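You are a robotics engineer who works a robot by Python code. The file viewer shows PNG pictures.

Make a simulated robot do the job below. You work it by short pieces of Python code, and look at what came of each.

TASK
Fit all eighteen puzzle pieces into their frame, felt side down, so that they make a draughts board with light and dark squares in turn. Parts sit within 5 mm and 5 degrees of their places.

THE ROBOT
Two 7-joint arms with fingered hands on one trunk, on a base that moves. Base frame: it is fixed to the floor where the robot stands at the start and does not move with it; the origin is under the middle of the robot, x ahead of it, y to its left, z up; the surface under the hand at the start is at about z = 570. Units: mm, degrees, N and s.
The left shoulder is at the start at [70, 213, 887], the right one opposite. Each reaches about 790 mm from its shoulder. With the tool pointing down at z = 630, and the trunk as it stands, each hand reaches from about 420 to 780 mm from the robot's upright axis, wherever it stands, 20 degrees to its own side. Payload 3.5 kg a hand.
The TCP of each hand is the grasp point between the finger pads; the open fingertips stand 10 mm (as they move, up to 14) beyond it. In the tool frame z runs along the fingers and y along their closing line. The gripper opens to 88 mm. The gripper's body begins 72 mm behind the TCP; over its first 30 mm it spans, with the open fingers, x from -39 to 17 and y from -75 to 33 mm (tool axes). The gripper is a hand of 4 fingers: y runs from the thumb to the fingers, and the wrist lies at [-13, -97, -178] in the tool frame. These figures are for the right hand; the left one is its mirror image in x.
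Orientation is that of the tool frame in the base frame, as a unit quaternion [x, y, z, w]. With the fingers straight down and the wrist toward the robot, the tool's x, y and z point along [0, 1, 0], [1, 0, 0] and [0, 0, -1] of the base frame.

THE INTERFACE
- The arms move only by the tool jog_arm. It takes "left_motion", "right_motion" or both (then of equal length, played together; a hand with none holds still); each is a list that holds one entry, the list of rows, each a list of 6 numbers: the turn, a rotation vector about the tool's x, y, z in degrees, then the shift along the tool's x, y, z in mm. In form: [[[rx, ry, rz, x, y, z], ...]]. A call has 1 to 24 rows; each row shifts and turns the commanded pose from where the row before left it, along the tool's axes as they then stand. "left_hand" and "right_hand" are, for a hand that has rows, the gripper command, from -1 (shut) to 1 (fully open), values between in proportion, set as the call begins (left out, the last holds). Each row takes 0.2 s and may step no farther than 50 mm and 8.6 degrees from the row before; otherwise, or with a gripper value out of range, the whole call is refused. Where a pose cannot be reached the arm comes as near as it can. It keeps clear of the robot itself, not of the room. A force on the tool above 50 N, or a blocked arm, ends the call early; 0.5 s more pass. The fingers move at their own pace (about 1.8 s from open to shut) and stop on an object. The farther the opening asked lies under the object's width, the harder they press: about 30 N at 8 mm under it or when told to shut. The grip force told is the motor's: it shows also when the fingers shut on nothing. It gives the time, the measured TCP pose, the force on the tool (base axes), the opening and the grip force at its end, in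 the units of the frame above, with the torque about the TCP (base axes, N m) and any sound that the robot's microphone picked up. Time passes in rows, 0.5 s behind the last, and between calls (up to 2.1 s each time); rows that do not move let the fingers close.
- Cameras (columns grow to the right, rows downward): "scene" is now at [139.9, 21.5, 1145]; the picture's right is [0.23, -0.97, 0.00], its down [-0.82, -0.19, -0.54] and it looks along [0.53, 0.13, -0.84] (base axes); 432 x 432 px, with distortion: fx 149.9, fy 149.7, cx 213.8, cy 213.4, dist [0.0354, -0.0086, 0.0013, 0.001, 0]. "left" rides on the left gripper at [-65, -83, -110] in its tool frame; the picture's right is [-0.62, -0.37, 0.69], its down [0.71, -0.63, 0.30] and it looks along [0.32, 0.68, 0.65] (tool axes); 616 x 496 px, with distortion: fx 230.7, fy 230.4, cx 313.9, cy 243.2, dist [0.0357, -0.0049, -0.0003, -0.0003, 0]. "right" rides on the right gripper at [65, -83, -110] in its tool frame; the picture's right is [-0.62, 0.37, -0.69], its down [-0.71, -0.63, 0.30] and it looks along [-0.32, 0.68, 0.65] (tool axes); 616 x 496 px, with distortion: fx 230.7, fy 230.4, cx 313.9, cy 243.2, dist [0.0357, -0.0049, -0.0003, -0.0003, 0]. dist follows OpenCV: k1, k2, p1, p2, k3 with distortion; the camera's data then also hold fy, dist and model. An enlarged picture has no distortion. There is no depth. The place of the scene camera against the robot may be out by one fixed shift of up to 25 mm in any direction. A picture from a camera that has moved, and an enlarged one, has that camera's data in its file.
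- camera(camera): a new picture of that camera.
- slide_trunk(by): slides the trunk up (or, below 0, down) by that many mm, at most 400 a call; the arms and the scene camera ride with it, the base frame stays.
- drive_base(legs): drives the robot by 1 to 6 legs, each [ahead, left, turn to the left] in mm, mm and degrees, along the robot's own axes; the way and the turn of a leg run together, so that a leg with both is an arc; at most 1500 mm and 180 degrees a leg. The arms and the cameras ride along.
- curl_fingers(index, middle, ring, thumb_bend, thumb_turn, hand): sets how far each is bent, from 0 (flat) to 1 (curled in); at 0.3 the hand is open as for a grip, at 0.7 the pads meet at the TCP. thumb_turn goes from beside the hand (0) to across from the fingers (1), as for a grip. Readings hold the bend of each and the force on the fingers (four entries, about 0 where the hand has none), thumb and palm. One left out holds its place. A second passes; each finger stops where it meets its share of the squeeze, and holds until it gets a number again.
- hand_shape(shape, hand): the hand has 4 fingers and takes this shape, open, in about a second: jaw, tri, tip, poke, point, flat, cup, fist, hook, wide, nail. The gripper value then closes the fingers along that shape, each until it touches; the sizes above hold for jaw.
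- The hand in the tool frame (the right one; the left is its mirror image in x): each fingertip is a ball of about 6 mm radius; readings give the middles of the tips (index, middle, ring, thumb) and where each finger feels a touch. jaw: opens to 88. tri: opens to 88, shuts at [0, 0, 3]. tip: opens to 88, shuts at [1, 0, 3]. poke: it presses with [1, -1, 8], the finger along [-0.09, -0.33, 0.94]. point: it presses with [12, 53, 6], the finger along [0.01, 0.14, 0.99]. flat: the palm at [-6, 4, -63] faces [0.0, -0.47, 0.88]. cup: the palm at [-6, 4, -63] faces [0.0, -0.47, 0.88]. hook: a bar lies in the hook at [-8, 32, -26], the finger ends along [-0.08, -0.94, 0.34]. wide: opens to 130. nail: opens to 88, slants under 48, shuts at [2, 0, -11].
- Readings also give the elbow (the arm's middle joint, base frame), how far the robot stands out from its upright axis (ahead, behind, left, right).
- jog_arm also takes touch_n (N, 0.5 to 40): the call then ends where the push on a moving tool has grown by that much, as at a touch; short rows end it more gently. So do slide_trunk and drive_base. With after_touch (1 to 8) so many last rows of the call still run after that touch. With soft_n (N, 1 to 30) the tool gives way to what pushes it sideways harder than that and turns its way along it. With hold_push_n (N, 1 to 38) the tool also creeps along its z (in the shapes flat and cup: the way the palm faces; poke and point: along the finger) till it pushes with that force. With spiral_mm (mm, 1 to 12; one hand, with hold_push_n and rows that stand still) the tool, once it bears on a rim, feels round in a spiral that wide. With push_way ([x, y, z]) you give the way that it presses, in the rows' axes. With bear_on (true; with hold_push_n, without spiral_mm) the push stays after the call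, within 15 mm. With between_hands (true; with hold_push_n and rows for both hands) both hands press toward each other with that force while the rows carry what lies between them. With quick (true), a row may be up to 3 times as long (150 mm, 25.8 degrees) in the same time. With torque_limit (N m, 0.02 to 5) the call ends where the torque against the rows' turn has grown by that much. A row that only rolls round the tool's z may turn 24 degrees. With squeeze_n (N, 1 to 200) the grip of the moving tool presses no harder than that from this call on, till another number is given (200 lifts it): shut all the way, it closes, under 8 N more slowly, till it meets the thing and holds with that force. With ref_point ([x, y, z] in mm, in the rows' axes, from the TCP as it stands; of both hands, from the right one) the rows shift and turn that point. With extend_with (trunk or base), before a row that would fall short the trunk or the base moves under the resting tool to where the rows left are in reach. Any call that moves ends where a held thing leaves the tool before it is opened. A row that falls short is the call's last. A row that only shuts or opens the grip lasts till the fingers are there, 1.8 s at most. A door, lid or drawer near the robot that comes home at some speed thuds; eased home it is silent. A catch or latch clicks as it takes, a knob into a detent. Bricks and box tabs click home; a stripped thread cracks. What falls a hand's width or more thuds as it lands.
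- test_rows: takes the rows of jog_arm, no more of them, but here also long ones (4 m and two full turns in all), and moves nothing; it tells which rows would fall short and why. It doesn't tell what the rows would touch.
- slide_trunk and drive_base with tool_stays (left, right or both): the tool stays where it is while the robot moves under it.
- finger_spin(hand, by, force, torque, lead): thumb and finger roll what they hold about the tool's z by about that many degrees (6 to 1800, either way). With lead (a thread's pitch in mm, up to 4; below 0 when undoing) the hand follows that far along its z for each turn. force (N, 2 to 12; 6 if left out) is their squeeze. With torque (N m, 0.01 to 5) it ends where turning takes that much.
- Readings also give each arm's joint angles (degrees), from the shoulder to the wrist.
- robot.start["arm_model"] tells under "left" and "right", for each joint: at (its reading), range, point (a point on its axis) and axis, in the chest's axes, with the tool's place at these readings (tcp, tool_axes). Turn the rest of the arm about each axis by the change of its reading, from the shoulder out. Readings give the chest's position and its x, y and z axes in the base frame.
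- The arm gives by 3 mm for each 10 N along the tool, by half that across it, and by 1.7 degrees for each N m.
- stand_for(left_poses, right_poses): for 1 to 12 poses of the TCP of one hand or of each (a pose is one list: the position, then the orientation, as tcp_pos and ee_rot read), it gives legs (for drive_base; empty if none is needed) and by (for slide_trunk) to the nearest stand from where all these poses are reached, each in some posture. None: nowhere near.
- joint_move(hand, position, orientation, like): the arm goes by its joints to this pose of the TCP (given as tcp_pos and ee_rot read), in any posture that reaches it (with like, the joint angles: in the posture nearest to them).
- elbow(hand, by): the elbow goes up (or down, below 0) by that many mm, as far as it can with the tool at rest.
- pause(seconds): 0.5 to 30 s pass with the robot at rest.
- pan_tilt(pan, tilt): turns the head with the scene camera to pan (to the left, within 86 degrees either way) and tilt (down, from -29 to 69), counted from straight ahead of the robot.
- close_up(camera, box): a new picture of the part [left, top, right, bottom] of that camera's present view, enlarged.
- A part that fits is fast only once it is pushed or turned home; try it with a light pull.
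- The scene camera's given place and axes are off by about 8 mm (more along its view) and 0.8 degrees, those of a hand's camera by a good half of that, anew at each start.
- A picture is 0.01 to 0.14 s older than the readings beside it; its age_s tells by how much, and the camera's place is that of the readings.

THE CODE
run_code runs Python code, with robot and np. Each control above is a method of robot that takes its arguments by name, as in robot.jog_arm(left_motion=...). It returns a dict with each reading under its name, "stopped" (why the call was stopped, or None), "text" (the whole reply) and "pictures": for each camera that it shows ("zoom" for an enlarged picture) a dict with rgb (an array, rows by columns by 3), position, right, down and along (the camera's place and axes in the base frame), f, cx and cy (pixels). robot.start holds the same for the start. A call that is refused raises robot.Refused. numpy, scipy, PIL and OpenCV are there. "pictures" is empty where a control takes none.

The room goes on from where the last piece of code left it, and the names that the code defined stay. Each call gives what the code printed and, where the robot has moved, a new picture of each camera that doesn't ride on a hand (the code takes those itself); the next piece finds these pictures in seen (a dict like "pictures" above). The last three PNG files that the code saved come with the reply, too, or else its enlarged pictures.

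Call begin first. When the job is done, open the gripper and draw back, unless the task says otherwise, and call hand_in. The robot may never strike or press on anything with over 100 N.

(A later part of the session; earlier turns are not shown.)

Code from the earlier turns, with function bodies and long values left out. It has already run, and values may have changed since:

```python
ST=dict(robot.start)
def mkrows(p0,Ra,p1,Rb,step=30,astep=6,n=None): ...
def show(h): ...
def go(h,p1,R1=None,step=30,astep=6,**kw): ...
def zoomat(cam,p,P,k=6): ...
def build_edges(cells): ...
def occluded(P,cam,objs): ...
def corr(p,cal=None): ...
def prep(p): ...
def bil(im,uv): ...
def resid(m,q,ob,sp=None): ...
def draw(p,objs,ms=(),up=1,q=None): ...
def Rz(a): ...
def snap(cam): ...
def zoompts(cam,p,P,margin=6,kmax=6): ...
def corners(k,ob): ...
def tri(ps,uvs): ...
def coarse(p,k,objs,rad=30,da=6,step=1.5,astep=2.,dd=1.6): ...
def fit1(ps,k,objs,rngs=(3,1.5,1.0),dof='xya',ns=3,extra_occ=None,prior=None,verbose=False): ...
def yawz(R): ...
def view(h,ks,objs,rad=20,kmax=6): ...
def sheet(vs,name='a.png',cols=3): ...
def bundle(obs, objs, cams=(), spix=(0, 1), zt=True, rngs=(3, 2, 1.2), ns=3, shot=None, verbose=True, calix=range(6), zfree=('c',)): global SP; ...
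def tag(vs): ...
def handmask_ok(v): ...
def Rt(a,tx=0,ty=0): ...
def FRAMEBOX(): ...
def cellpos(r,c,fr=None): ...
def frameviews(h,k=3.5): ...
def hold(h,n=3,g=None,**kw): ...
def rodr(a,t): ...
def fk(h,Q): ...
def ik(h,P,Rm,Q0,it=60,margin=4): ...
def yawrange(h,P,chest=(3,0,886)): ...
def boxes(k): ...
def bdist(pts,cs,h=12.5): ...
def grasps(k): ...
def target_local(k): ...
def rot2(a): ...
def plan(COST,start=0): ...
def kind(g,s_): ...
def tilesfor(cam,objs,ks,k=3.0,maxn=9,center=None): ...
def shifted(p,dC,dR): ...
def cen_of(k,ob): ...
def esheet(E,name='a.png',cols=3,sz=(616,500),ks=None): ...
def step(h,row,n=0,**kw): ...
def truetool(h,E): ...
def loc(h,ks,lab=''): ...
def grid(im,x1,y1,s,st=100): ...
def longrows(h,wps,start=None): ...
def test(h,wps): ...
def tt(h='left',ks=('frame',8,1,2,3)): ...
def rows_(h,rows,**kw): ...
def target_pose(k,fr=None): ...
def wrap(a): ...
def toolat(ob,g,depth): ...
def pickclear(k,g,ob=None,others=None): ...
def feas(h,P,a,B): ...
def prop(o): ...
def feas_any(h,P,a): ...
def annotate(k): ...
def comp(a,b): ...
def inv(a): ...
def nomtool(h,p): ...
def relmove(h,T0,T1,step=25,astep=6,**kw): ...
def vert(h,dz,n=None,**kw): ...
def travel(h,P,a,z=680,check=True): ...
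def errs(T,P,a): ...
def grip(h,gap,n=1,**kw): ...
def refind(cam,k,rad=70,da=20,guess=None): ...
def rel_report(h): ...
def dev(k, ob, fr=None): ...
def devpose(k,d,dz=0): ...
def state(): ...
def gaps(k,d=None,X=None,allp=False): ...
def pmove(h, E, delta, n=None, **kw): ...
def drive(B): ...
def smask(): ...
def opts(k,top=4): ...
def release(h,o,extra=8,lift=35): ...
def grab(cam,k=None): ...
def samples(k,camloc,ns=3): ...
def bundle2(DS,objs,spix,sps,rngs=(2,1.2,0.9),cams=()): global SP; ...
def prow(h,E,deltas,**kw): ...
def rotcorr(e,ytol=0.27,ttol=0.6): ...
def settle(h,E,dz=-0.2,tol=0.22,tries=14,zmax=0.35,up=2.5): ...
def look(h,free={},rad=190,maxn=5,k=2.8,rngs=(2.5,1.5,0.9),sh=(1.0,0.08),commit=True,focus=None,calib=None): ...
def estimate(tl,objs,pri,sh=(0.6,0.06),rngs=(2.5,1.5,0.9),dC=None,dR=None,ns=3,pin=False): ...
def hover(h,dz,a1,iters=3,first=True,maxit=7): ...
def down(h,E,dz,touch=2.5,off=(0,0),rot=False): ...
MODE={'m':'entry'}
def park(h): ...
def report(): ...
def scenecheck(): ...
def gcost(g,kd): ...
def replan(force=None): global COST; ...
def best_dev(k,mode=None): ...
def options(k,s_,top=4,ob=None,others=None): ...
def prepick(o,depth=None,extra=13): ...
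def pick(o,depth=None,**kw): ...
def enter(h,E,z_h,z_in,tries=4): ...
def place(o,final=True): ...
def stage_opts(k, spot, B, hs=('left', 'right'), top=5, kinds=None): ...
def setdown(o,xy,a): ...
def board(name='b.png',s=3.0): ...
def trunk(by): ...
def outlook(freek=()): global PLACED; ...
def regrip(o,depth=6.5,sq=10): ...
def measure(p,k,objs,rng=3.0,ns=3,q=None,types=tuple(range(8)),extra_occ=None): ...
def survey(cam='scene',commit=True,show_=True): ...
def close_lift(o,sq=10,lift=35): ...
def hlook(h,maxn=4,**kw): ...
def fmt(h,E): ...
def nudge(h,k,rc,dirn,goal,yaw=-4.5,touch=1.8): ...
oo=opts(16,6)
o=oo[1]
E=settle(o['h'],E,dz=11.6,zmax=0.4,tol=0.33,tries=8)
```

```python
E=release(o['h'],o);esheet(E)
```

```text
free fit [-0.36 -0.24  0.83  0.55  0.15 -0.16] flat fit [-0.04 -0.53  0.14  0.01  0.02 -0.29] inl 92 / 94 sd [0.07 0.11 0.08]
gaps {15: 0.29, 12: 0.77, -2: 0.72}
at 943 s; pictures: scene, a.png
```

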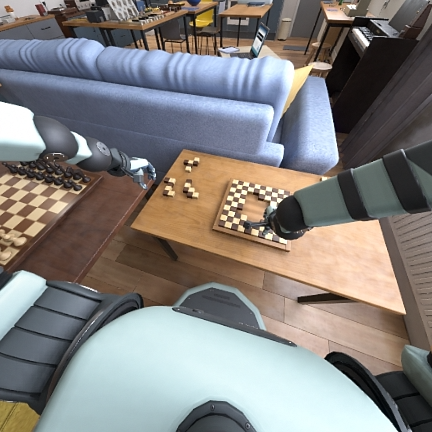

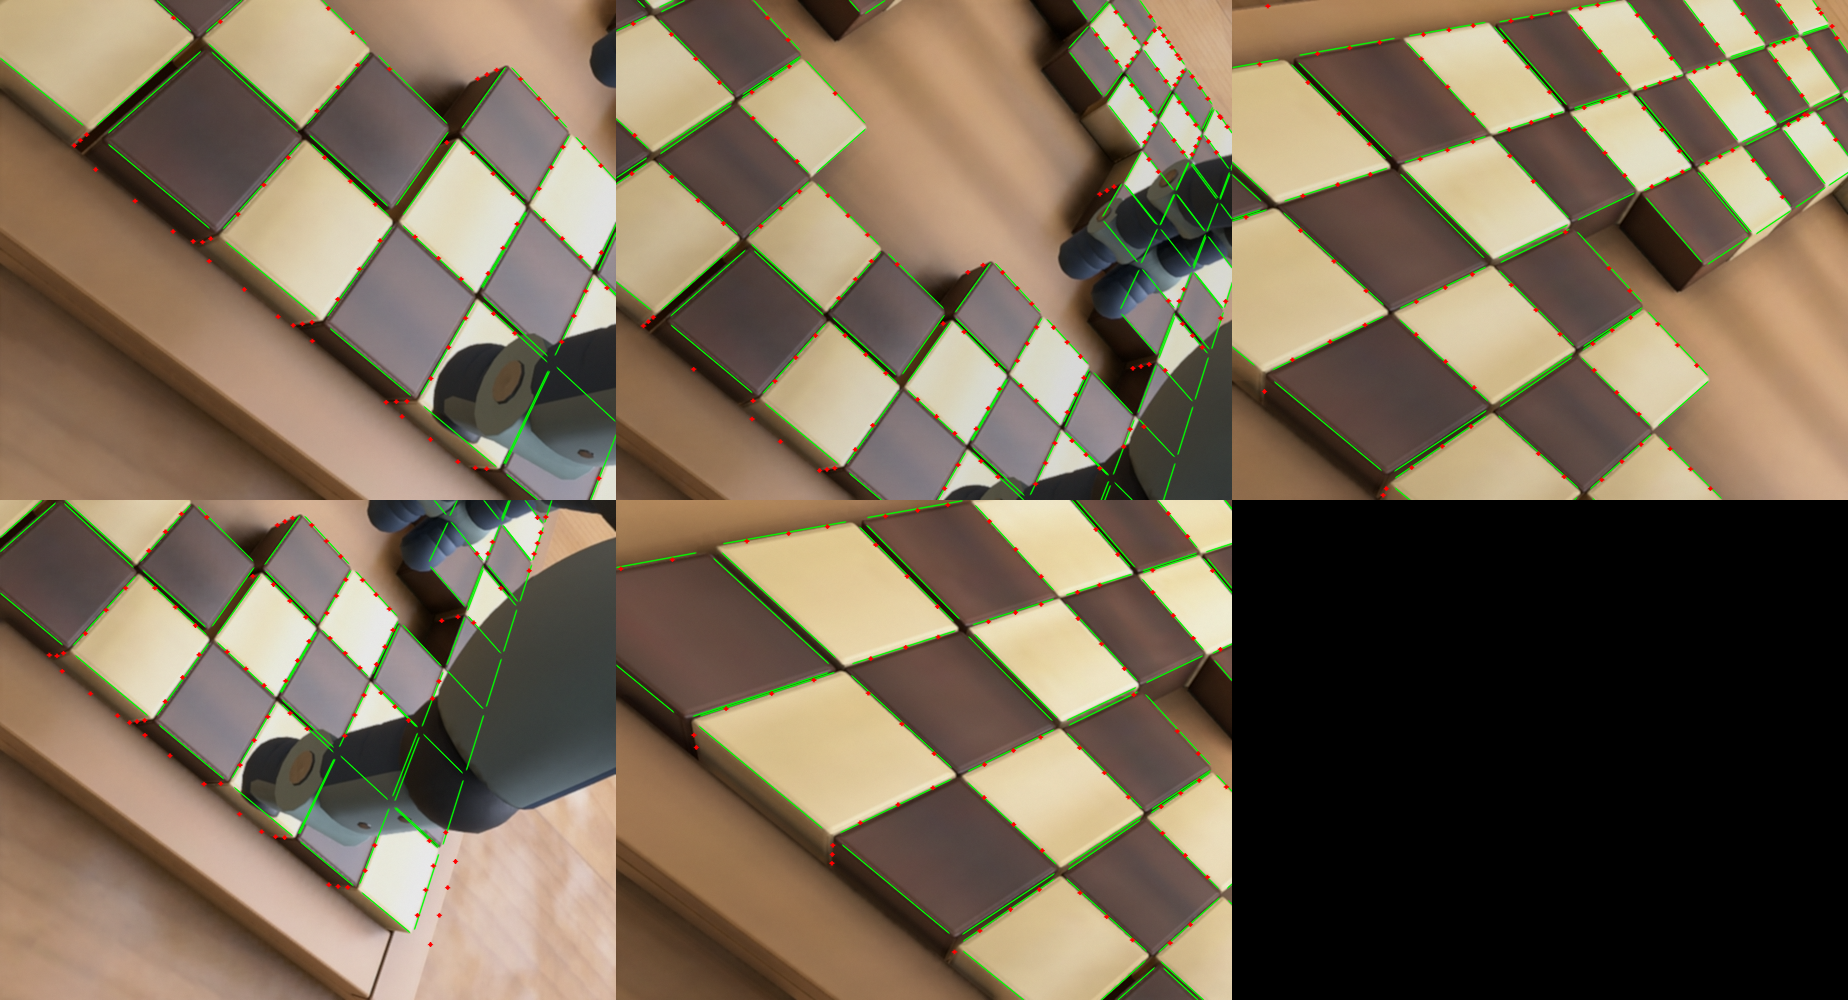

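```python
park('right');survey();outlook();board();replan();oo=opts(0,6)
```

```text
survey [-0.2  0.8 -1.4] 139 3:[ 1.13 -0.55 -0.07](41)  11:[1.02 0.27 0.05](71)  13:[ 0.35 -0.34  0.17](56)  9:[ 0.66 -0.8   0.64](78)  8:[-0.52 -0.23  0.47](60)  15:[ 0.04 -0.08 -0.12](100)  17:[ 1.8   0.19 -0.06](52)  4:[0.98 0.52 0.15](47)  10:[0.96 0.15 0.23](85)  2:[0.25 1.05 0.25](53)  1:[ 0.79  0.69 -0.06](80)  14:[1.48 0.84 0.23](77)!  12:[0.06 0.99 0.6 ](103)  16:[ 0.01 -0.65 -0.32](83)  
   0 [ 0.64  0.41 -0.32] {1: 1.02, 5: 1.0, 6: 1.07, 12: 0.86, 14: 1.29, 15: 1.57}
   5 [ 0.79  0.18 -0.13] {0: 1.0, 6: 0.9, 10: 0.87, 11: 0.78, 14: 1.54, 17: 0.96}
   6 [ 0.53 -0.01 -0.37] {0: 1.07, 5: 0.9, 7: 0.96, 11: 1.37, 15: 1.29}
   7 [ 0.23 -0.2  -0.32] {3: 1.2, 6: 0.96, 8: 0.92, 9: 0.76, 15: 1.17}
[0, 6, 5, 7] 4.2015225403010845
next: {0: 0.0, 5: 1.53, 6: 1.47, 7: 0.95}
0 full w 25 m 3.0 off -26 -9 ang 270 rc [5.2 4. ] 0.87 ['left'] ['left']
6 full w 25 m 13.0 off -7 0 ang 270 rc [4.2 5. ] 0.05 ['left'] ['left']
5 drop w 25 m 6.0 off 8 -9 ang 90 rc [3. 3.] 0.1 ['right'] []
7 drop w 51 m 6.5 off 0 -4 ang 90 rc [4.8 6.5] 0.01 ['right'] []
   left full cost 0.91 w 25 m 3.0 off -26 -9 yaw 3->-95 cl 93 both [(110, 100), (110, 200)]
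   left drop cost 2.44 w 25 m 2.7 off -20 -4 yaw 93->-5 cl 91 both ([(110, 100), (110, 200)], [(0, 0), (0, 100), (0, 200), (-60, 0), (-60, 100), (-60, 200)])
   left drop cost 2.71 w 25 m 6.7 off -24 -4 yaw 93->-5 cl 87 both ([(110, 100), (110, 200)], [(0, 0), (0, 100), (0, 200), (-60, 0), (-60, 100), (-60, 200)])
   left drop cost 3.07 w 51 m 3.2 off 22 -22 yaw 3->-95 cl 93 both ([(110, 100), (110, 200)], [(0, 0), (0, 100), (0, 200), (-60, 0), (-60, 100), (-60, 200)])
   left drop cost 4.85 w 77 m 4.7 off -9 17 yaw 3->-95 cl 49 both ([(110, 20), (110, 100), (110, 200)], [(0, 0), (0, 100), (0, 200), (-60, 0), (-60, 100), (-60, 200)])
   left drop cost 4.94 w 25 m 9.2 off -37 -4 yaw 93->-5 cl 75 both ([(110, 20), (110, 100), (110, 200)], [(0, 0), (0, 100), (0, 200), (-60, 0), (-60, 100), (-60, 200)])
at 946 s; pictures: scene, b.png
```

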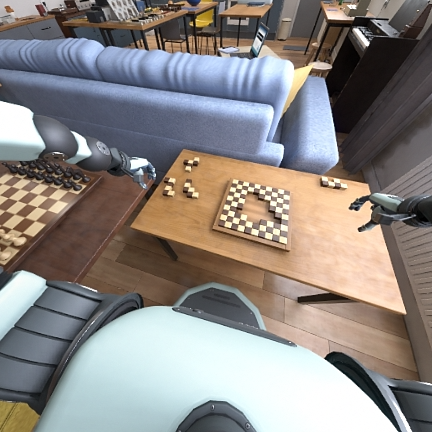

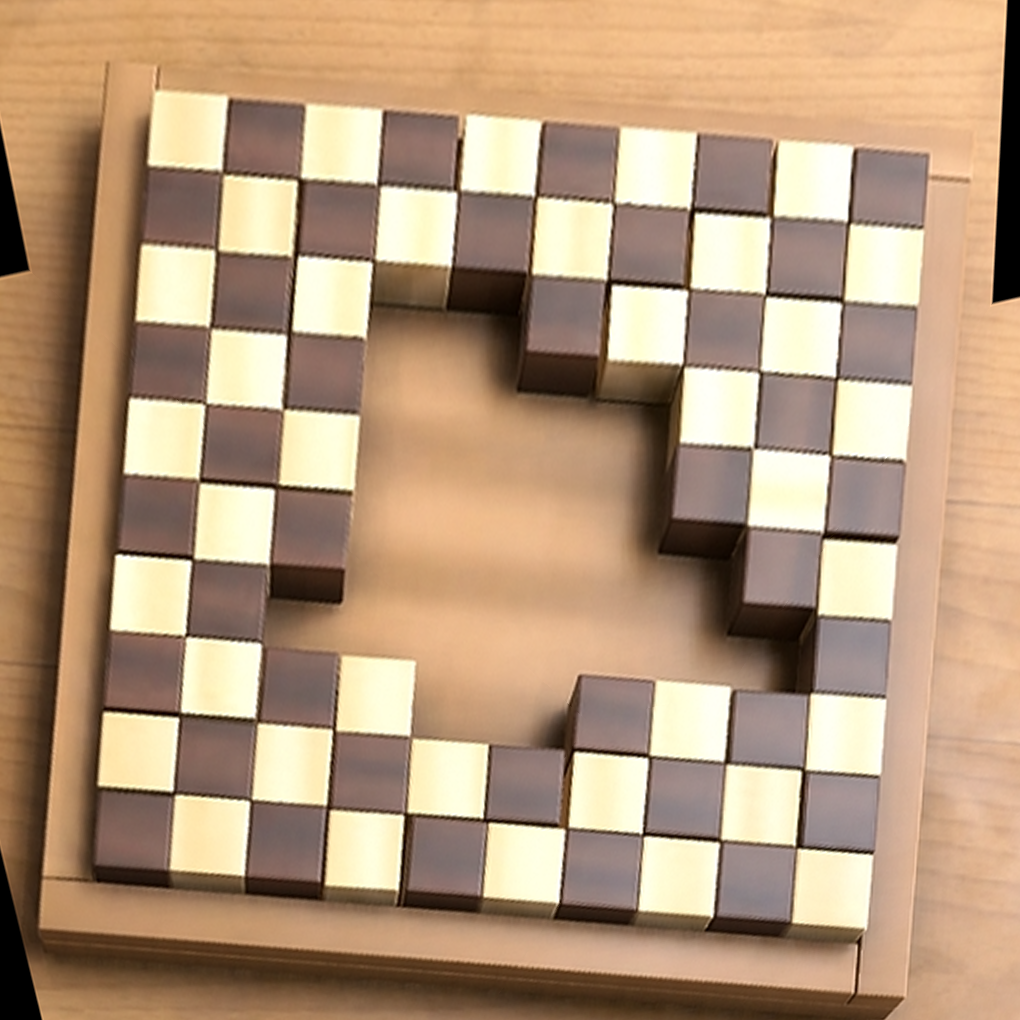

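```python
o=oo[0];drive((108,170));print(ST['base_pos'] if 'base_pos' in ST else [k for k in ST if 'base' in k]);E=pick(o);esheet(E)
```

```text
drive None [106.6, 166.4, -0.5] [107.5, 169.8, 884.8]
[]
pick err [  0.92   1.28 -31.65  -0.02  -0.04  -0.31] inl 79 / 79
pick err [  0.19   0.18 -15.4   -0.1    0.05   0.25] inl 81 / 81
pick err [ 0.64 -0.67 -0.82 -0.02 -0.05 -0.26] inl 75 / 75
view bias [-0.03 -0.02  0.05] [0.09 0.1  0.07]
in hand: cen [-27.01  -8.18   6.25] tilt [ 0.01 -0.03] yaw -0.29 gap 35.8 gf 0.1 [0.0, 0.0, 0.0, 0.0, 0.0, 0.0]
in hand: cen [-26.47  -9.68   6.71] tilt [ 0.23 -2.14] yaw -0.71 gap 19.2 gf 9.7 [5.0, 4.4, 0.1, 0.0, 9.5, 0.0]
inl 73 / 73 grip z 0.23 -> -0.23
at 958 s; pictures: scene, a.png
```

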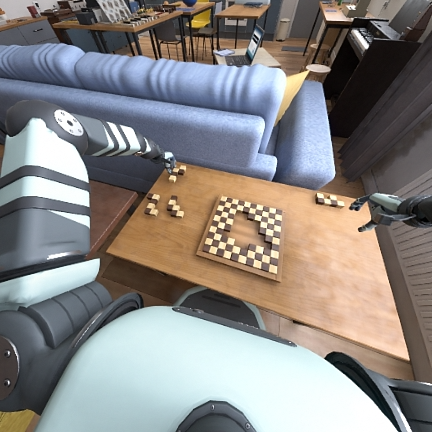

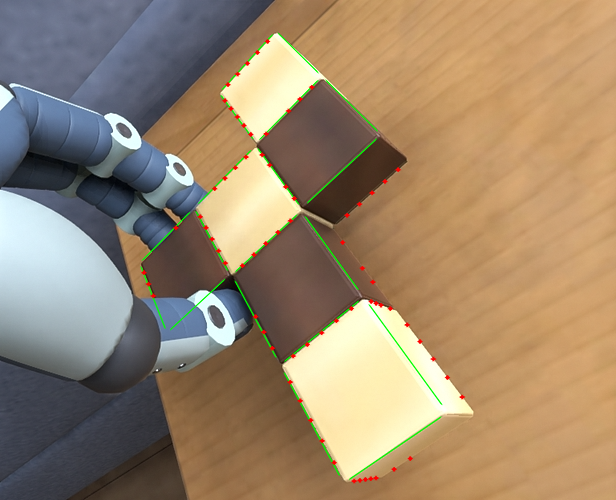

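```python
MODE['m']='entry';E=hover('left',20.5,o['a1'],iters=2);esheet(E)
```

```text
hover dev [-0.24  4.74 27.7  -0.11 -3.02 -0.19] gaps {15: 5.99, 1: 0.25, 14: -2.93, 12: -2.75} inl 183 F [-0.6, -0.1, 0.3] hand [-0.  -3.3 -0.7] sl -0.1
 hover dev [ 1.56  0.28 21.18 -0.13 -0.93 -0.2 ] gaps {15: 1.6, 1: 2.15, 14: 0.66, 12: 1.7} inl 180 F [-0.2, -0.2, 0.0] hand [-0.  -3.3 -0.7] sl -0.1
 hover dev [ 0.33 -0.8  19.83 -0.24 -0.11 -0.22] gaps {15: 0.57, 1: 1.02, 14: 1.83, 12: 0.9} inl 181 F [0.5, -0.4, 0.0] hand [-0.  -3.4 -0.7] sl -0.2
 hover dev [ 0.17  0.14 19.67 -0.24 -0.11 -0.26] gaps {15: 1.56, 1: 0.94, 14: 1.77, 12: 0.76} inl 180 F [-0.4, 0.5, -0.5] hand [-0.  -3.4 -0.7] sl -0.2
goal [ 0.84  0.27 -0.03] mean [ 0.64  0.23 20.21] gaps at goal {15: 1.57, 1: 1.46, 14: 1.44, 12: 1.61}
at 967 s; pictures: scene, a.png
```

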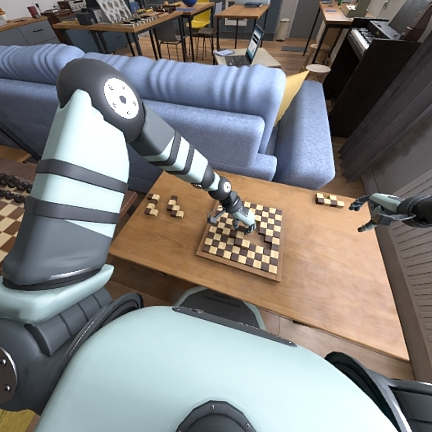

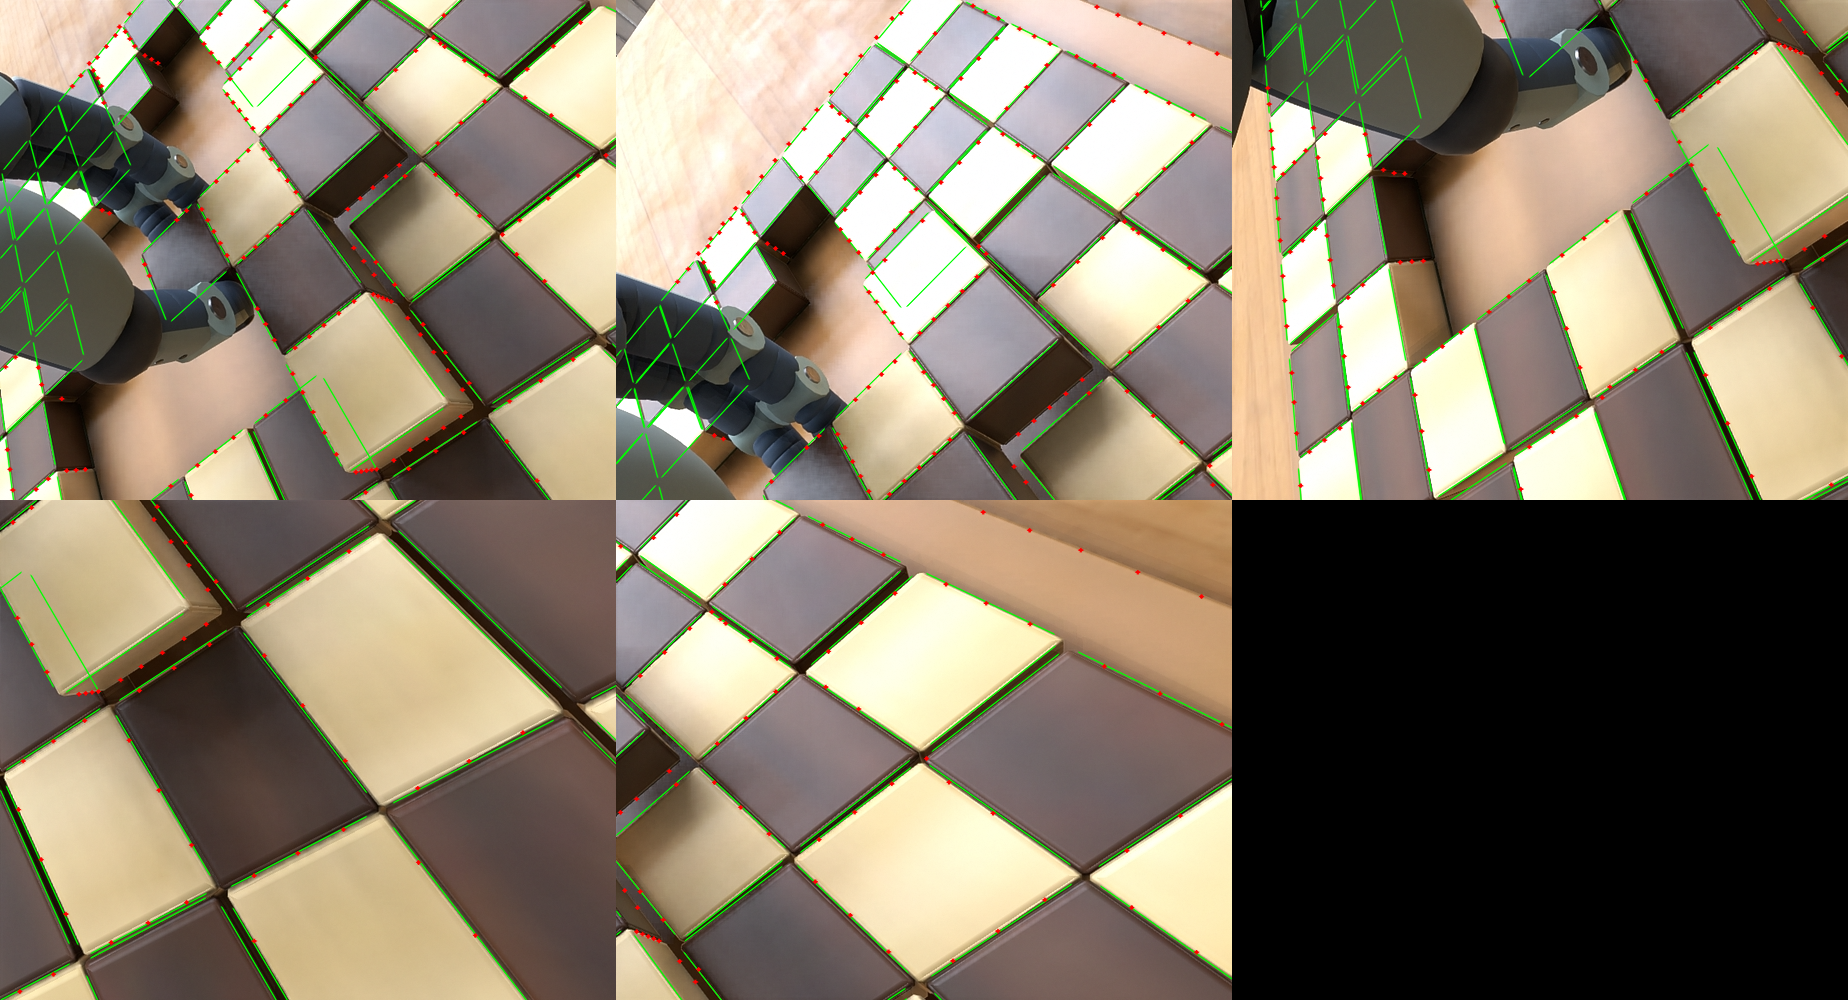

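```python
h='left'
E=enter(h,E,20.5,14);MODE['m']='rim';E=enter(h,E,12,5.5);MODE['m']='final';E=down(h,E,1.5,rot=True)
E=settle(h,E,dz=-0.2,zmax=0.4,tol=0.25,tries=10);print(best_dev(0)[0]);esheet(E)
```

```text
to 14.0: dev [-0.36 -0.29 13.15 -0.24 -0.12 -0.27] gaps {15: 1.14, 1: 0.42, 14: 2.23, 12: 0.25} inl 173 F [0.0, 0.3, 0.1] hand [-0.  -3.4 -0.7] sl -0.2
to 5.5: dev [ 0.25 -0.29  5.48 -0.28 -0.19 -0.27] gaps {15: 1.18, 1: 1.02, 14: 1.72, 12: 0.89} inl 149 F [0.1, -0.4, -1.0] hand [-0.  -3.4 -0.7] sl -0.1
to 1.5: dev [ 0.7   0.13  1.83 -0.46 -0.32 -0.14] gaps {15: 1.53, 1: 1.41, 14: 1.36, 12: 1.5} inl 122 F [-0.1, -0.2, -1.1] hand [-0.2 -3.5 -0.6] sl -0.2
 try 0 dev [0.78 0.43 0.66 0.01 0.45 0.18] gaps {15: 1.63, 1: 1.2, 14: 1.49, 12: 1.81} inl 117 F [-0.6, -0.1, 0.4] hand [ 0.2 -2.7 -0.2] sl -0.2
   (piece 12 moved by [-0.32 -0.02 -0.45])
 try 1 dev [-0.75  0.81  0.71 -0.01  0.43 -0.43] gaps {15: 2.31, 1: 0.12, 14: 1.15, 12: 0.54} inl 105 F [-0.8, 0.7, -0.4] hand [ 0.2 -2.8 -0.3] sl -0.2
 try 2 dev [-0.43  0.67  0.24  0.18  0.38 -0.6 ] gaps {15: 2.19, 1: 0.56, 14: 1.28, 12: 0.76} inl 115 F [0.9, 1.0, 0.5] hand [ 0.3 -2.8 -0.5] sl -0.3
accepted
[-0.216  0.549 -0.597]
at 973 s; pictures: scene, a.png
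```

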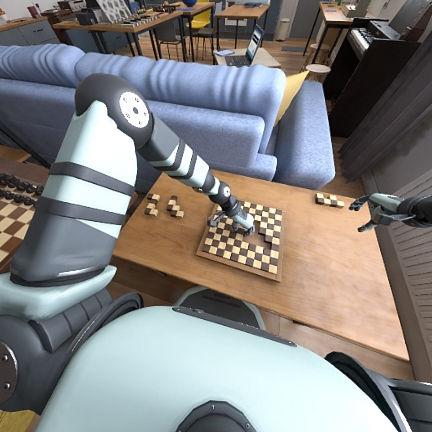

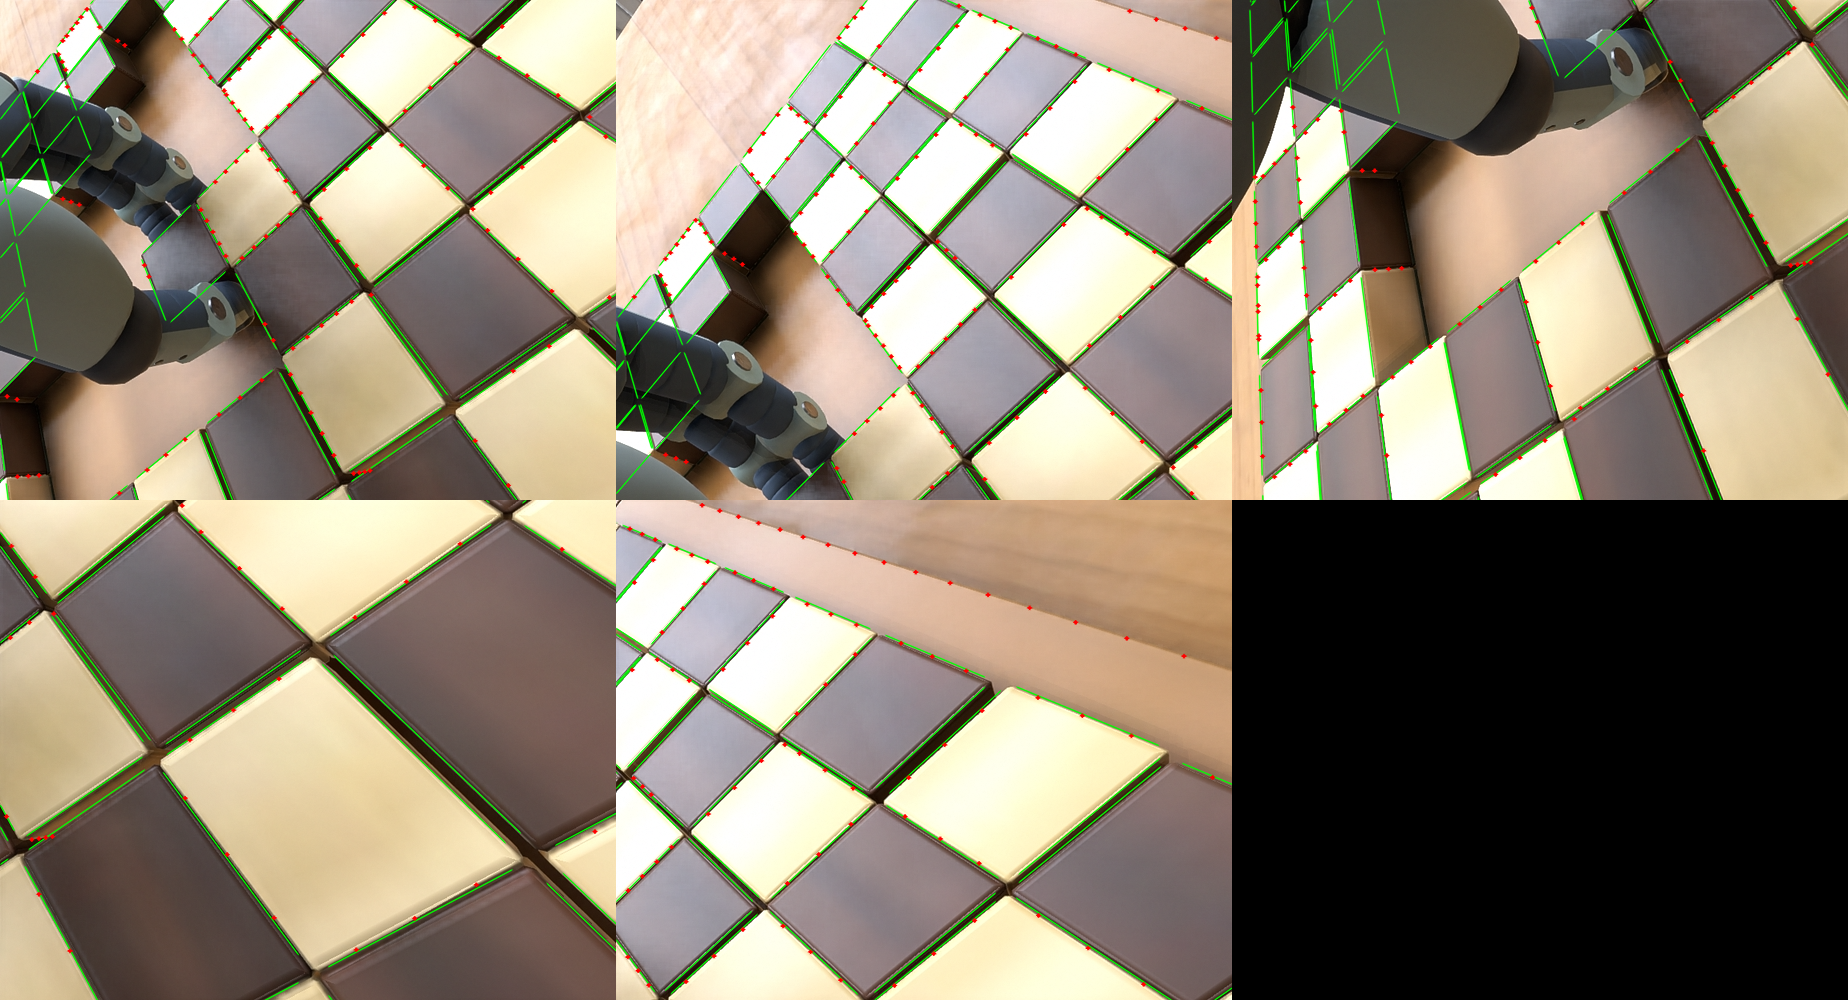

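```python
E=release(h,o);park('left');survey();outlook();board();replan();oo=opts(6,6)
```

```text
free fit [-0.52  0.72  0.27  0.14  0.14 -0.72] flat fit [-0.49  0.65  0.12  0.02  0.03 -0.74] inl 107 / 107 sd [0.07 0.1  0.06]
gaps {15: 2.2, 1: 0.57, 14: 1.27, 12: 0.59}
survey [-0.2  1.4 -1.2] 95 3:[ 1.07 -0.61  0.07](28)  11:[1.01 0.3  0.07](57)  13:[ 0.36 -0.3   0.19](39)  9:[ 0.6  -0.77  0.62](47)  8:[-0.6  -0.2   0.45](50)  15:[-0.04 -0.07 -0.34](70)  17:[ 1.84  0.18 -0.06](43)  4:[1.03 0.5  0.14](36)  10:[0.97 0.16 0.05](71)  2:[0.29 1.08 0.24](40)  1:[ 0.77  0.72 -0.14](50)  14:[1.49 0.77 0.1 ](65)  12:[-0.25  0.82 -0.05](79)  16:[-0.07 -0.59 -0.06](69)  0:[-0.06  0.51 -0.68](135)  
   5 [ 0.42  0.18 -0.13] {0: 0.98, 6: 0.97, 10: 1.03, 11: 0.85, 14: 1.55, 17: 0.97}
   6 [ 0.26 -0.02 -0.24] {0: 1.05, 5: 0.97, 7: 1.08, 11: 1.61, 15: 1.07}
   7 [ 0.17 -0.23 -0.25] {3: 1.21, 6: 1.08, 8: 0.93, 9: 0.85, 15: 1.2}
[6, 5, 7] 3.33393682166934
next: {5: 0.95, 6: 0.0, 7: 0.95}
6 full w 25 m 13.0 off -7 0 ang 270 rc [4.2 5. ] 0.05 ['left'] ['left']
5 drop w 25 m 6.0 off 8 -9 ang 90 rc [3. 3.] 0.1 ['right'] []
7 drop w 51 m 6.5 off 0 -4 ang 90 rc [4.8 6.5] 0.01 ['right'] []
   left full cost 0.10 w 25 m 13.0 off -7 0 yaw -90->-95 cl 42 both [(110, 200)]
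   left drop cost 1.05 w 25 m 12.7 off 0 0 yaw -90->-95 cl 42 both [(110, 100), (110, 200)]
   left drop cost 1.20 w 25 m 5.7 off 7 0 yaw -90->-95 cl 43 both [(110, 100), (110, 200)]
   left full cost 1.32 w 51 m 3.5 off -32 13 yaw -90->-95 cl 40 both [(110, 200)]
   left full cost 1.37 w 51 m 4.5 off -33 13 yaw -90->-95 cl 40 both [(110, 200)]
   left full cost 2.53 w 25 m 1.2 off -28 -39 yaw 0->-5 cl 84 both [(0, 100), (0, 200), (110, 20), (110, 100), (110, 200), (-60, 200)]
at 982 s; pictures: scene, b.png
```

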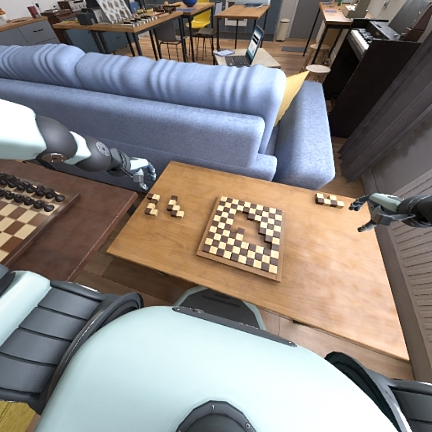

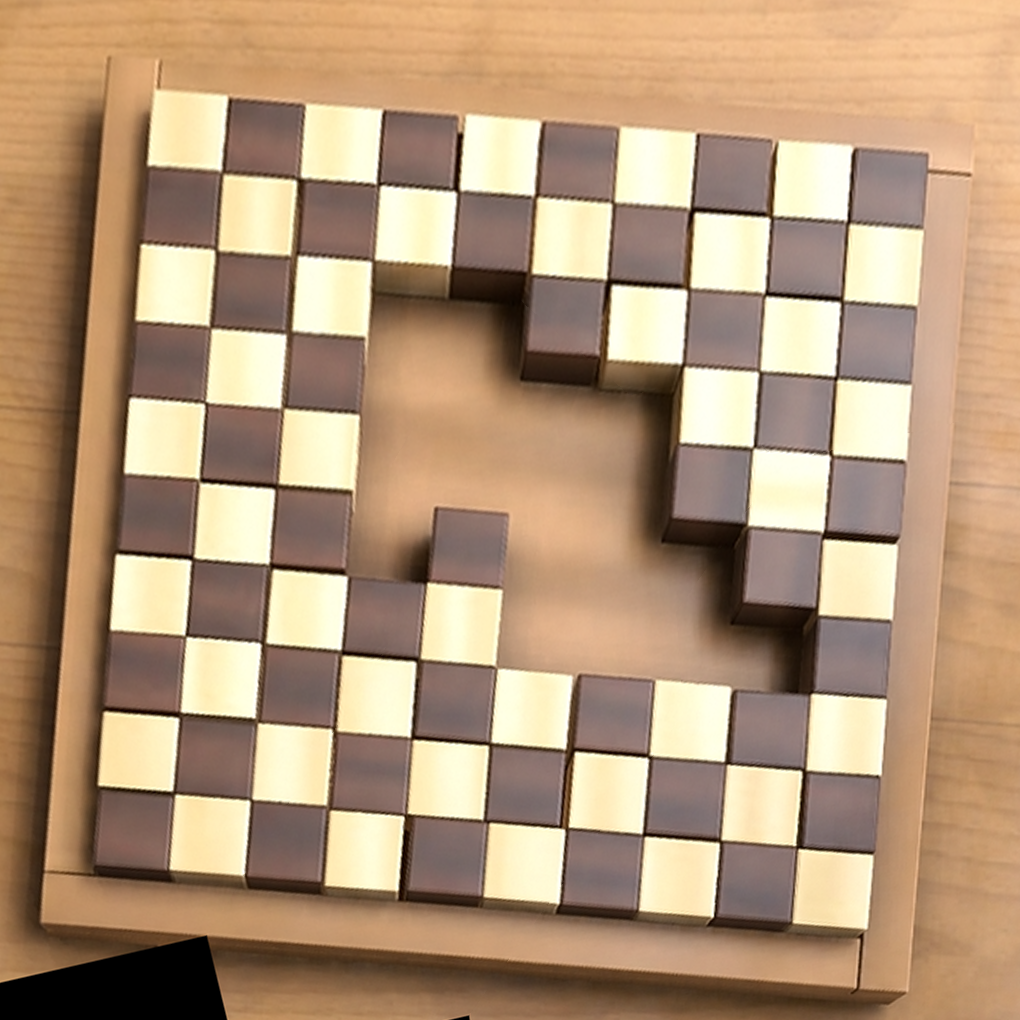

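```python
o=oo[0]; print(o['P0'],o['a0'],o['a1'])
drive((108,203))
p=snap('scene')
z=robot.close_up(camera='scene',box=[0,120,220,300])
from PIL import Image
Image.fromarray(z['pictures']['zoom']['rgb']).save('a.png')
```

```text
[573.774 551.817 585.504] -89.60745462044889 -94.52001142690625
drive None [106.2, 206.4, -0.2] [108.9, 205.1, 886.1]
at 984 s; pictures: scene, a.png
```

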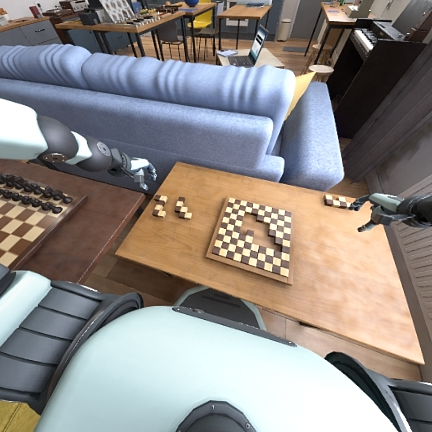

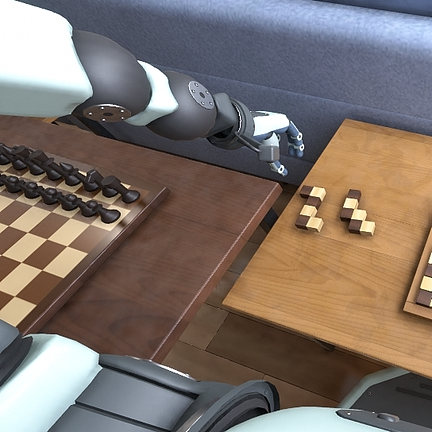

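```python
E=pick(o);print(ST['left_elbow'] if 'left_elbow' in ST else [k for k in ST if 'elb' in k]);esheet(E)
```

```text
pick err [  0.45  -1.29 -31.04  -0.01   0.05   0.01] inl 80 / 80
pick err [ -0.62   0.45 -16.14   0.01   0.07   0.01] inl 89 / 89
pick err [ 0.15  0.12 -0.48  0.04  0.03  0.04] inl 77 / 77
view bias [ 0.    0.   -0.01] [ 0.05  0.1  -0.05]
in hand: cen [-6.84 -0.11  5.91] tilt [0.04 0.04] yaw 90.04 gap 36.4 gf 0.2 [0.0, 0.0, 0.0, 0.1, 0.0, 0.0]
in hand: cen [-6.37 -0.29  6.32] tilt [ 0.2  -0.52] yaw 89.67 gap 19.3 gf 10.4 [5.0, 4.4, 0.0, 0.1, 9.3, 0.0]
inl 98 / 98 grip z -0.08 -> 0.25
[378.2, 605.2, 1000.3]
at 995 s; pictures: scene, a.png
```

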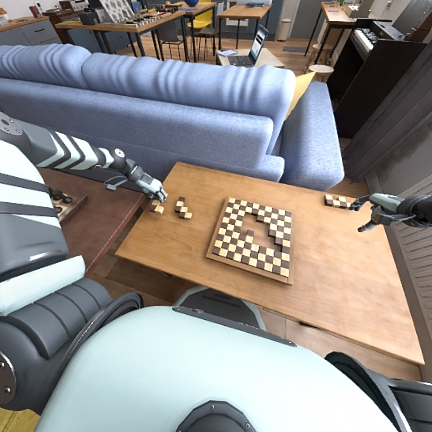

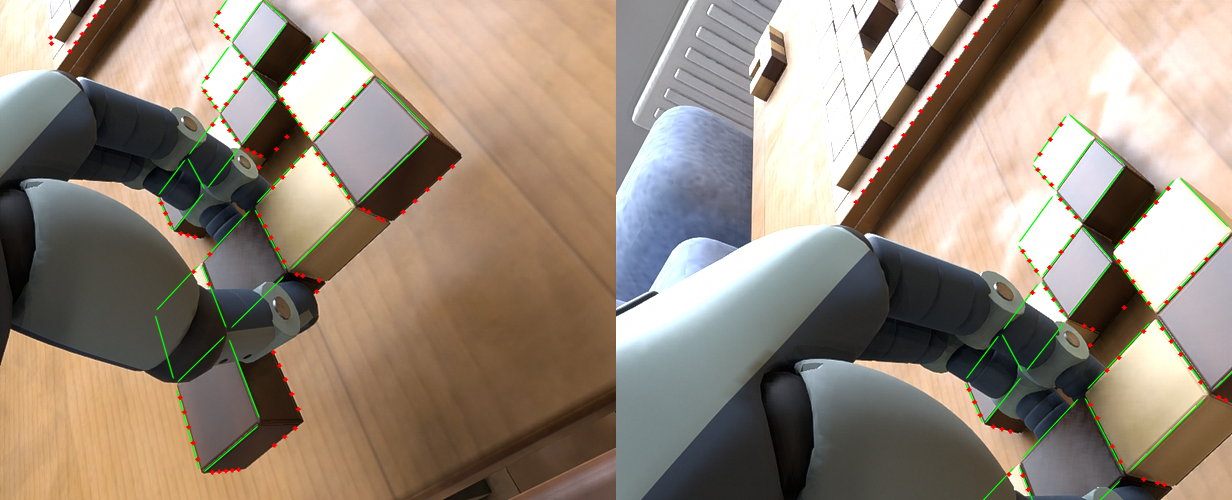

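```python
E=place(o);print(best_dev(6)[0]);esheet(E)
```

```text
hover dev [ 0.71  0.55 26.91  0.67 -0.71 -1.87] gaps {11: 0.79, 15: 0.53, 0: -0.58} inl 154 F [0.4, 0.0, -0.4] hand [ 0.5 -0.7 87.7] sl 0.2
 hover dev [-0.43 -0.01 21.29 -0.2  -1.33  0.81] gaps {11: 2.18, 15: 0.73, 0: 0.92} inl 135 F [0.9, -0.2, -0.2] hand [ 0.1 -1.7 88.3] sl 0.0
 hover dev [-0.45 -0.89 20.11 -0.68 -0.2   2.05] gaps {11: 1.94, 15: 1.05, 0: 0.67} inl 133 F [0.3, 0.1, -0.3] hand [-0.1 -1.9 90.1] sl -0.0
 hover dev [ 0.8  -0.79 21.09 -0.2  -0.04  0.6 ] gaps {11: 0.99, 15: 1.97, 0: 1.87} inl 146 F [-0.3, -0.1, -1.0] hand [-0.1 -2.  90.2] sl 0.0
 hover dev [ 0.26 -1.62 20.96 -0.08 -0.26  0.35] gaps {11: 1.57, 15: 1.39, 0: 1.79} inl 144 F [-0.3, 1.2, -0.6] hand [-0.1 -2.  90.2] sl 0.0
goal [ 0.34 -0.49  0.28] mean [ 0.32 -0.89 20.66] gaps at goal {11: 1.51, 15: 1.45, 0: 1.56}
to 14.0: dev [-0.12 -1.12 14.58 -0.07 -0.26  0.09] gaps {11: 1.98, 15: 0.98, 0: 1.49} inl 131 F [-0.5, -0.1, -0.6] hand [-0.1 -2.  89.9] sl -0.1
to 5.5: dev [-0.32 -0.18  4.89 -0.05 -0.22  0.05] gaps {11: 2.18, 15: 0.85, 0: 1.22} inl 97 F [0.6, -0.2, -1.2] hand [-0.  -2.  89.8] sl -0.2
to 1.5: dev [-0.07  0.59  1.72  0.07  0.03 -0.55] gaps {11: 1.78, 15: 0.86, 0: 0.44} inl 91 F [-0.2, 0.2, -1.0] hand [ 0.  -1.8 89.8] sl -0.3
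   (piece 0 moved by [ 0.21  0.55 -0.04])
 try 0 dev [ 1.1  -0.24  0.46  1.24  0.52 -1.87] gaps {11: 0.33, 15: 1.18, 0: 0.72} inl 96 F [0.2, 0.3, -0.3] hand [ 1.2 -1.3 88.4] sl -0.4
 try 1 dev [ 0.75  0.13 -0.1   0.3   0.08 -1.06] gaps {11: 0.87, 15: 1.38, 0: 1.08} inl 83 F [-0.4, 0.1, -0.4] hand [ 1.2 -1.5 88.2] sl -0.4
 try 2 dev [ 0.42  0.49  0.85  0.35  0.12 -0.42] gaps {11: 1.35, 15: 1.48, 0: 1.11} inl 92 F [0.1, 0.9, -0.8] hand [ 1.2 -1.5 88.3] sl -0.4
 try 3 dev [-0.44  0.61  0.    0.36  0.09 -0.37] gaps {11: 2.24, 15: 0.65, 0: 1.02} inl 79 F [1.1, -0.3, -0.3] hand [ 1.2 -1.5 88.4] sl -0.4
 try 4 dev [ 0.04 -0.37 -0.35  0.13 -0.13  0.95] gaps {11: 1.65, 15: 1.55, 0: 1.28} inl 78 F [-0.4, -0.1, 0.2] hand [ 1.  -1.7 89.7] sl -0.6
 try 5 dev [-0.31 -1.07 -0.29  0.13 -0.07 -0.18] gaps {11: 2.16, 15: 0.91, 0: 1.17} inl 86 F [-0.2, -1.2, 0.4] hand [ 0.9 -1.7 89.9] sl -0.4
 try 6 dev [ 0.04 -0.51 -0.36 -0.05 -0.15 -0.57] gaps {11: 1.73, 15: 0.98, 0: 1.59} inl 80 F [0.1, -0.4, 1.3] hand [ 1.2 -1.7 90. ] sl -0.5
 try 7 dev [ 0.65  0.31 -0.23  0.06 -0.03 -0.95] gaps {11: 1.02, 15: 1.35, 0: 1.0} inl 78 F [0.0, -1.0, 1.4] hand [ 1.3 -1.6 89.6] sl -0.5
 try 8 dev [ 0.12  0.69 -0.12  0.12 -0.03 -1.07] gaps {11: 1.54, 15: 0.76, 0: 0.55} inl 87 F [-0.1, 0.6, -0.5] hand [ 1.3 -1.6 89.5] sl -0.4
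 try 9 dev [ 0.38 -0.   -0.37  0.15 -0.01 -0.69] gaps {11: 1.34, 15: 1.35, 0: 1.59} inl 81 F [0.1, 0.8, 0.8] hand [ 1.3 -1.7 89.4] sl -0.6
NOT accepted
[-0.059  0.248 -0.619]
at 1016 s; pictures: scene, a.png
```

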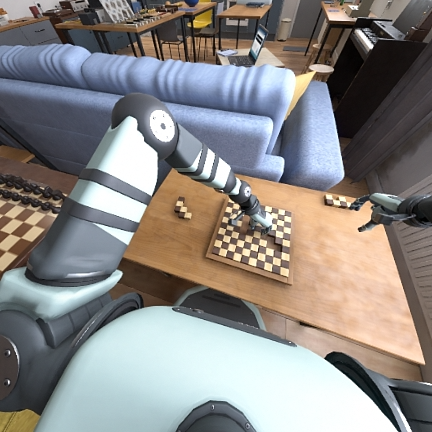

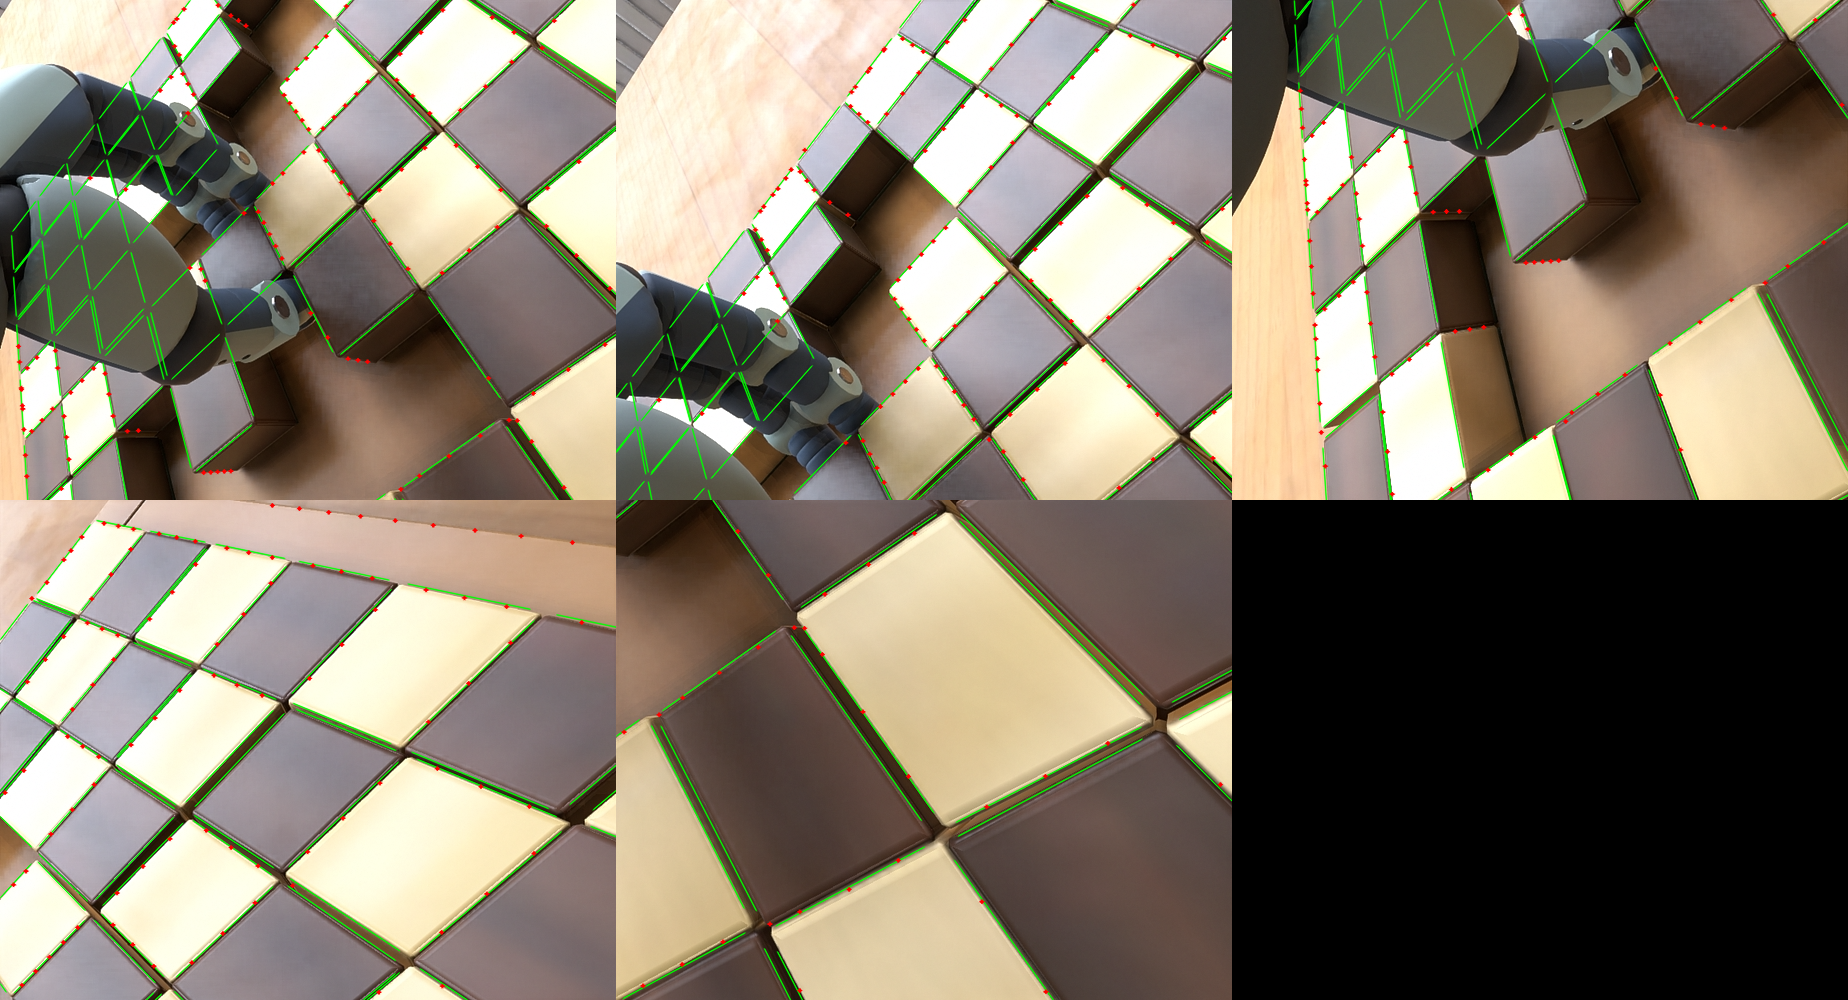

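```python
E=release('left',o);park('left');survey();outlook();board();replan();oo=opts(7,6);oo=opts(5,6)
```

```text
free fit [ 0.2   0.7   0.14  0.32  0.07 -1.05] flat fit [ 0.22  0.65  0.05  0.04 -0.02 -1.01] inl 59 / 59 sd [0.08 0.1  0.08]
gaps {11: 1.43, 15: 0.98, 0: 0.66}
survey [-0.   1.2 -0.7] 89 3:[ 1.03 -0.54 -0.3 ](31)  11:[1.   0.3  0.06](56)  13:[ 0.28 -0.25  0.07](40)  9:[ 0.56 -0.78  0.65](49)  8:[-0.64 -0.19  0.45](50)!  15:[-0.25  0.   -0.02](56)  17:[1.73 0.08 0.05](50)  4:[0.89 0.48 0.17](36)  10:[0.89 0.13 0.17](60)  2:[0.18 1.08 0.23](36)  1:[ 0.59  0.65 -0.01](50)  14:[1.36 0.74 0.24](64)  12:[-0.34  0.9   0.02](83)  16:[-0.15 -0.68  0.18](70)!  0:[ 0.11  1.16 -0.74](120)  6:[ 0.4   0.7  -1.13](111)  
   5 [ 0.83  0.27 -0.4 ] {0: 0.74, 6: 0.72, 10: 0.92, 11: 0.77, 14: 1.16, 17: 0.64}
   7 [-0.01  0.07 -0.46] {3: 1.4, 6: 1.12, 8: 1.18, 9: 0.88, 15: 1.13}
[5, 7] 3.2794923782348633
next: {5: 0.0, 7: 0.0}
5 drop w 25 m 6.0 off 8 -9 ang 90 rc [3. 3.] 0.1 ['right'] []
7 drop w 51 m 6.5 off 0 -4 ang 90 rc [4.8 6.5] 0.01 ['right'] []
   left drop cost 3.33 w 25 m 2.7 off -25 17 yaw -86->-95 cl 93 both [(110, 100), (110, 200)]
   left drop cost 3.35 w 51 m 1.2 off 2 4 yaw -86->-95 cl 93 both [(0, 200), (110, 20), (110, 100), (110, 200)]
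   left drop cost 3.70 w 25 m 6.7 off -29 17 yaw -86->-95 cl 93 both [(110, 100), (110, 200)]
   left drop cost 3.95 w 51 m 1.2 off 11 17 yaw 4->-5 cl 93 both [(0, 0), (0, 100), (-60, 0), (-60, 100)]
   left drop cost 4.32 w 51 m 3.2 off 30 -22 yaw -86->-95 cl 93 both [(0, 200)]
   left drop cost 5.68 w 77 m 3.2 off -17 -22 yaw 4->-5 cl 93 both [(0, 0), (0, 100), (110, 20), (110, 100), (-60, 100)]
at 1025 s; pictures: scene, b.png
```

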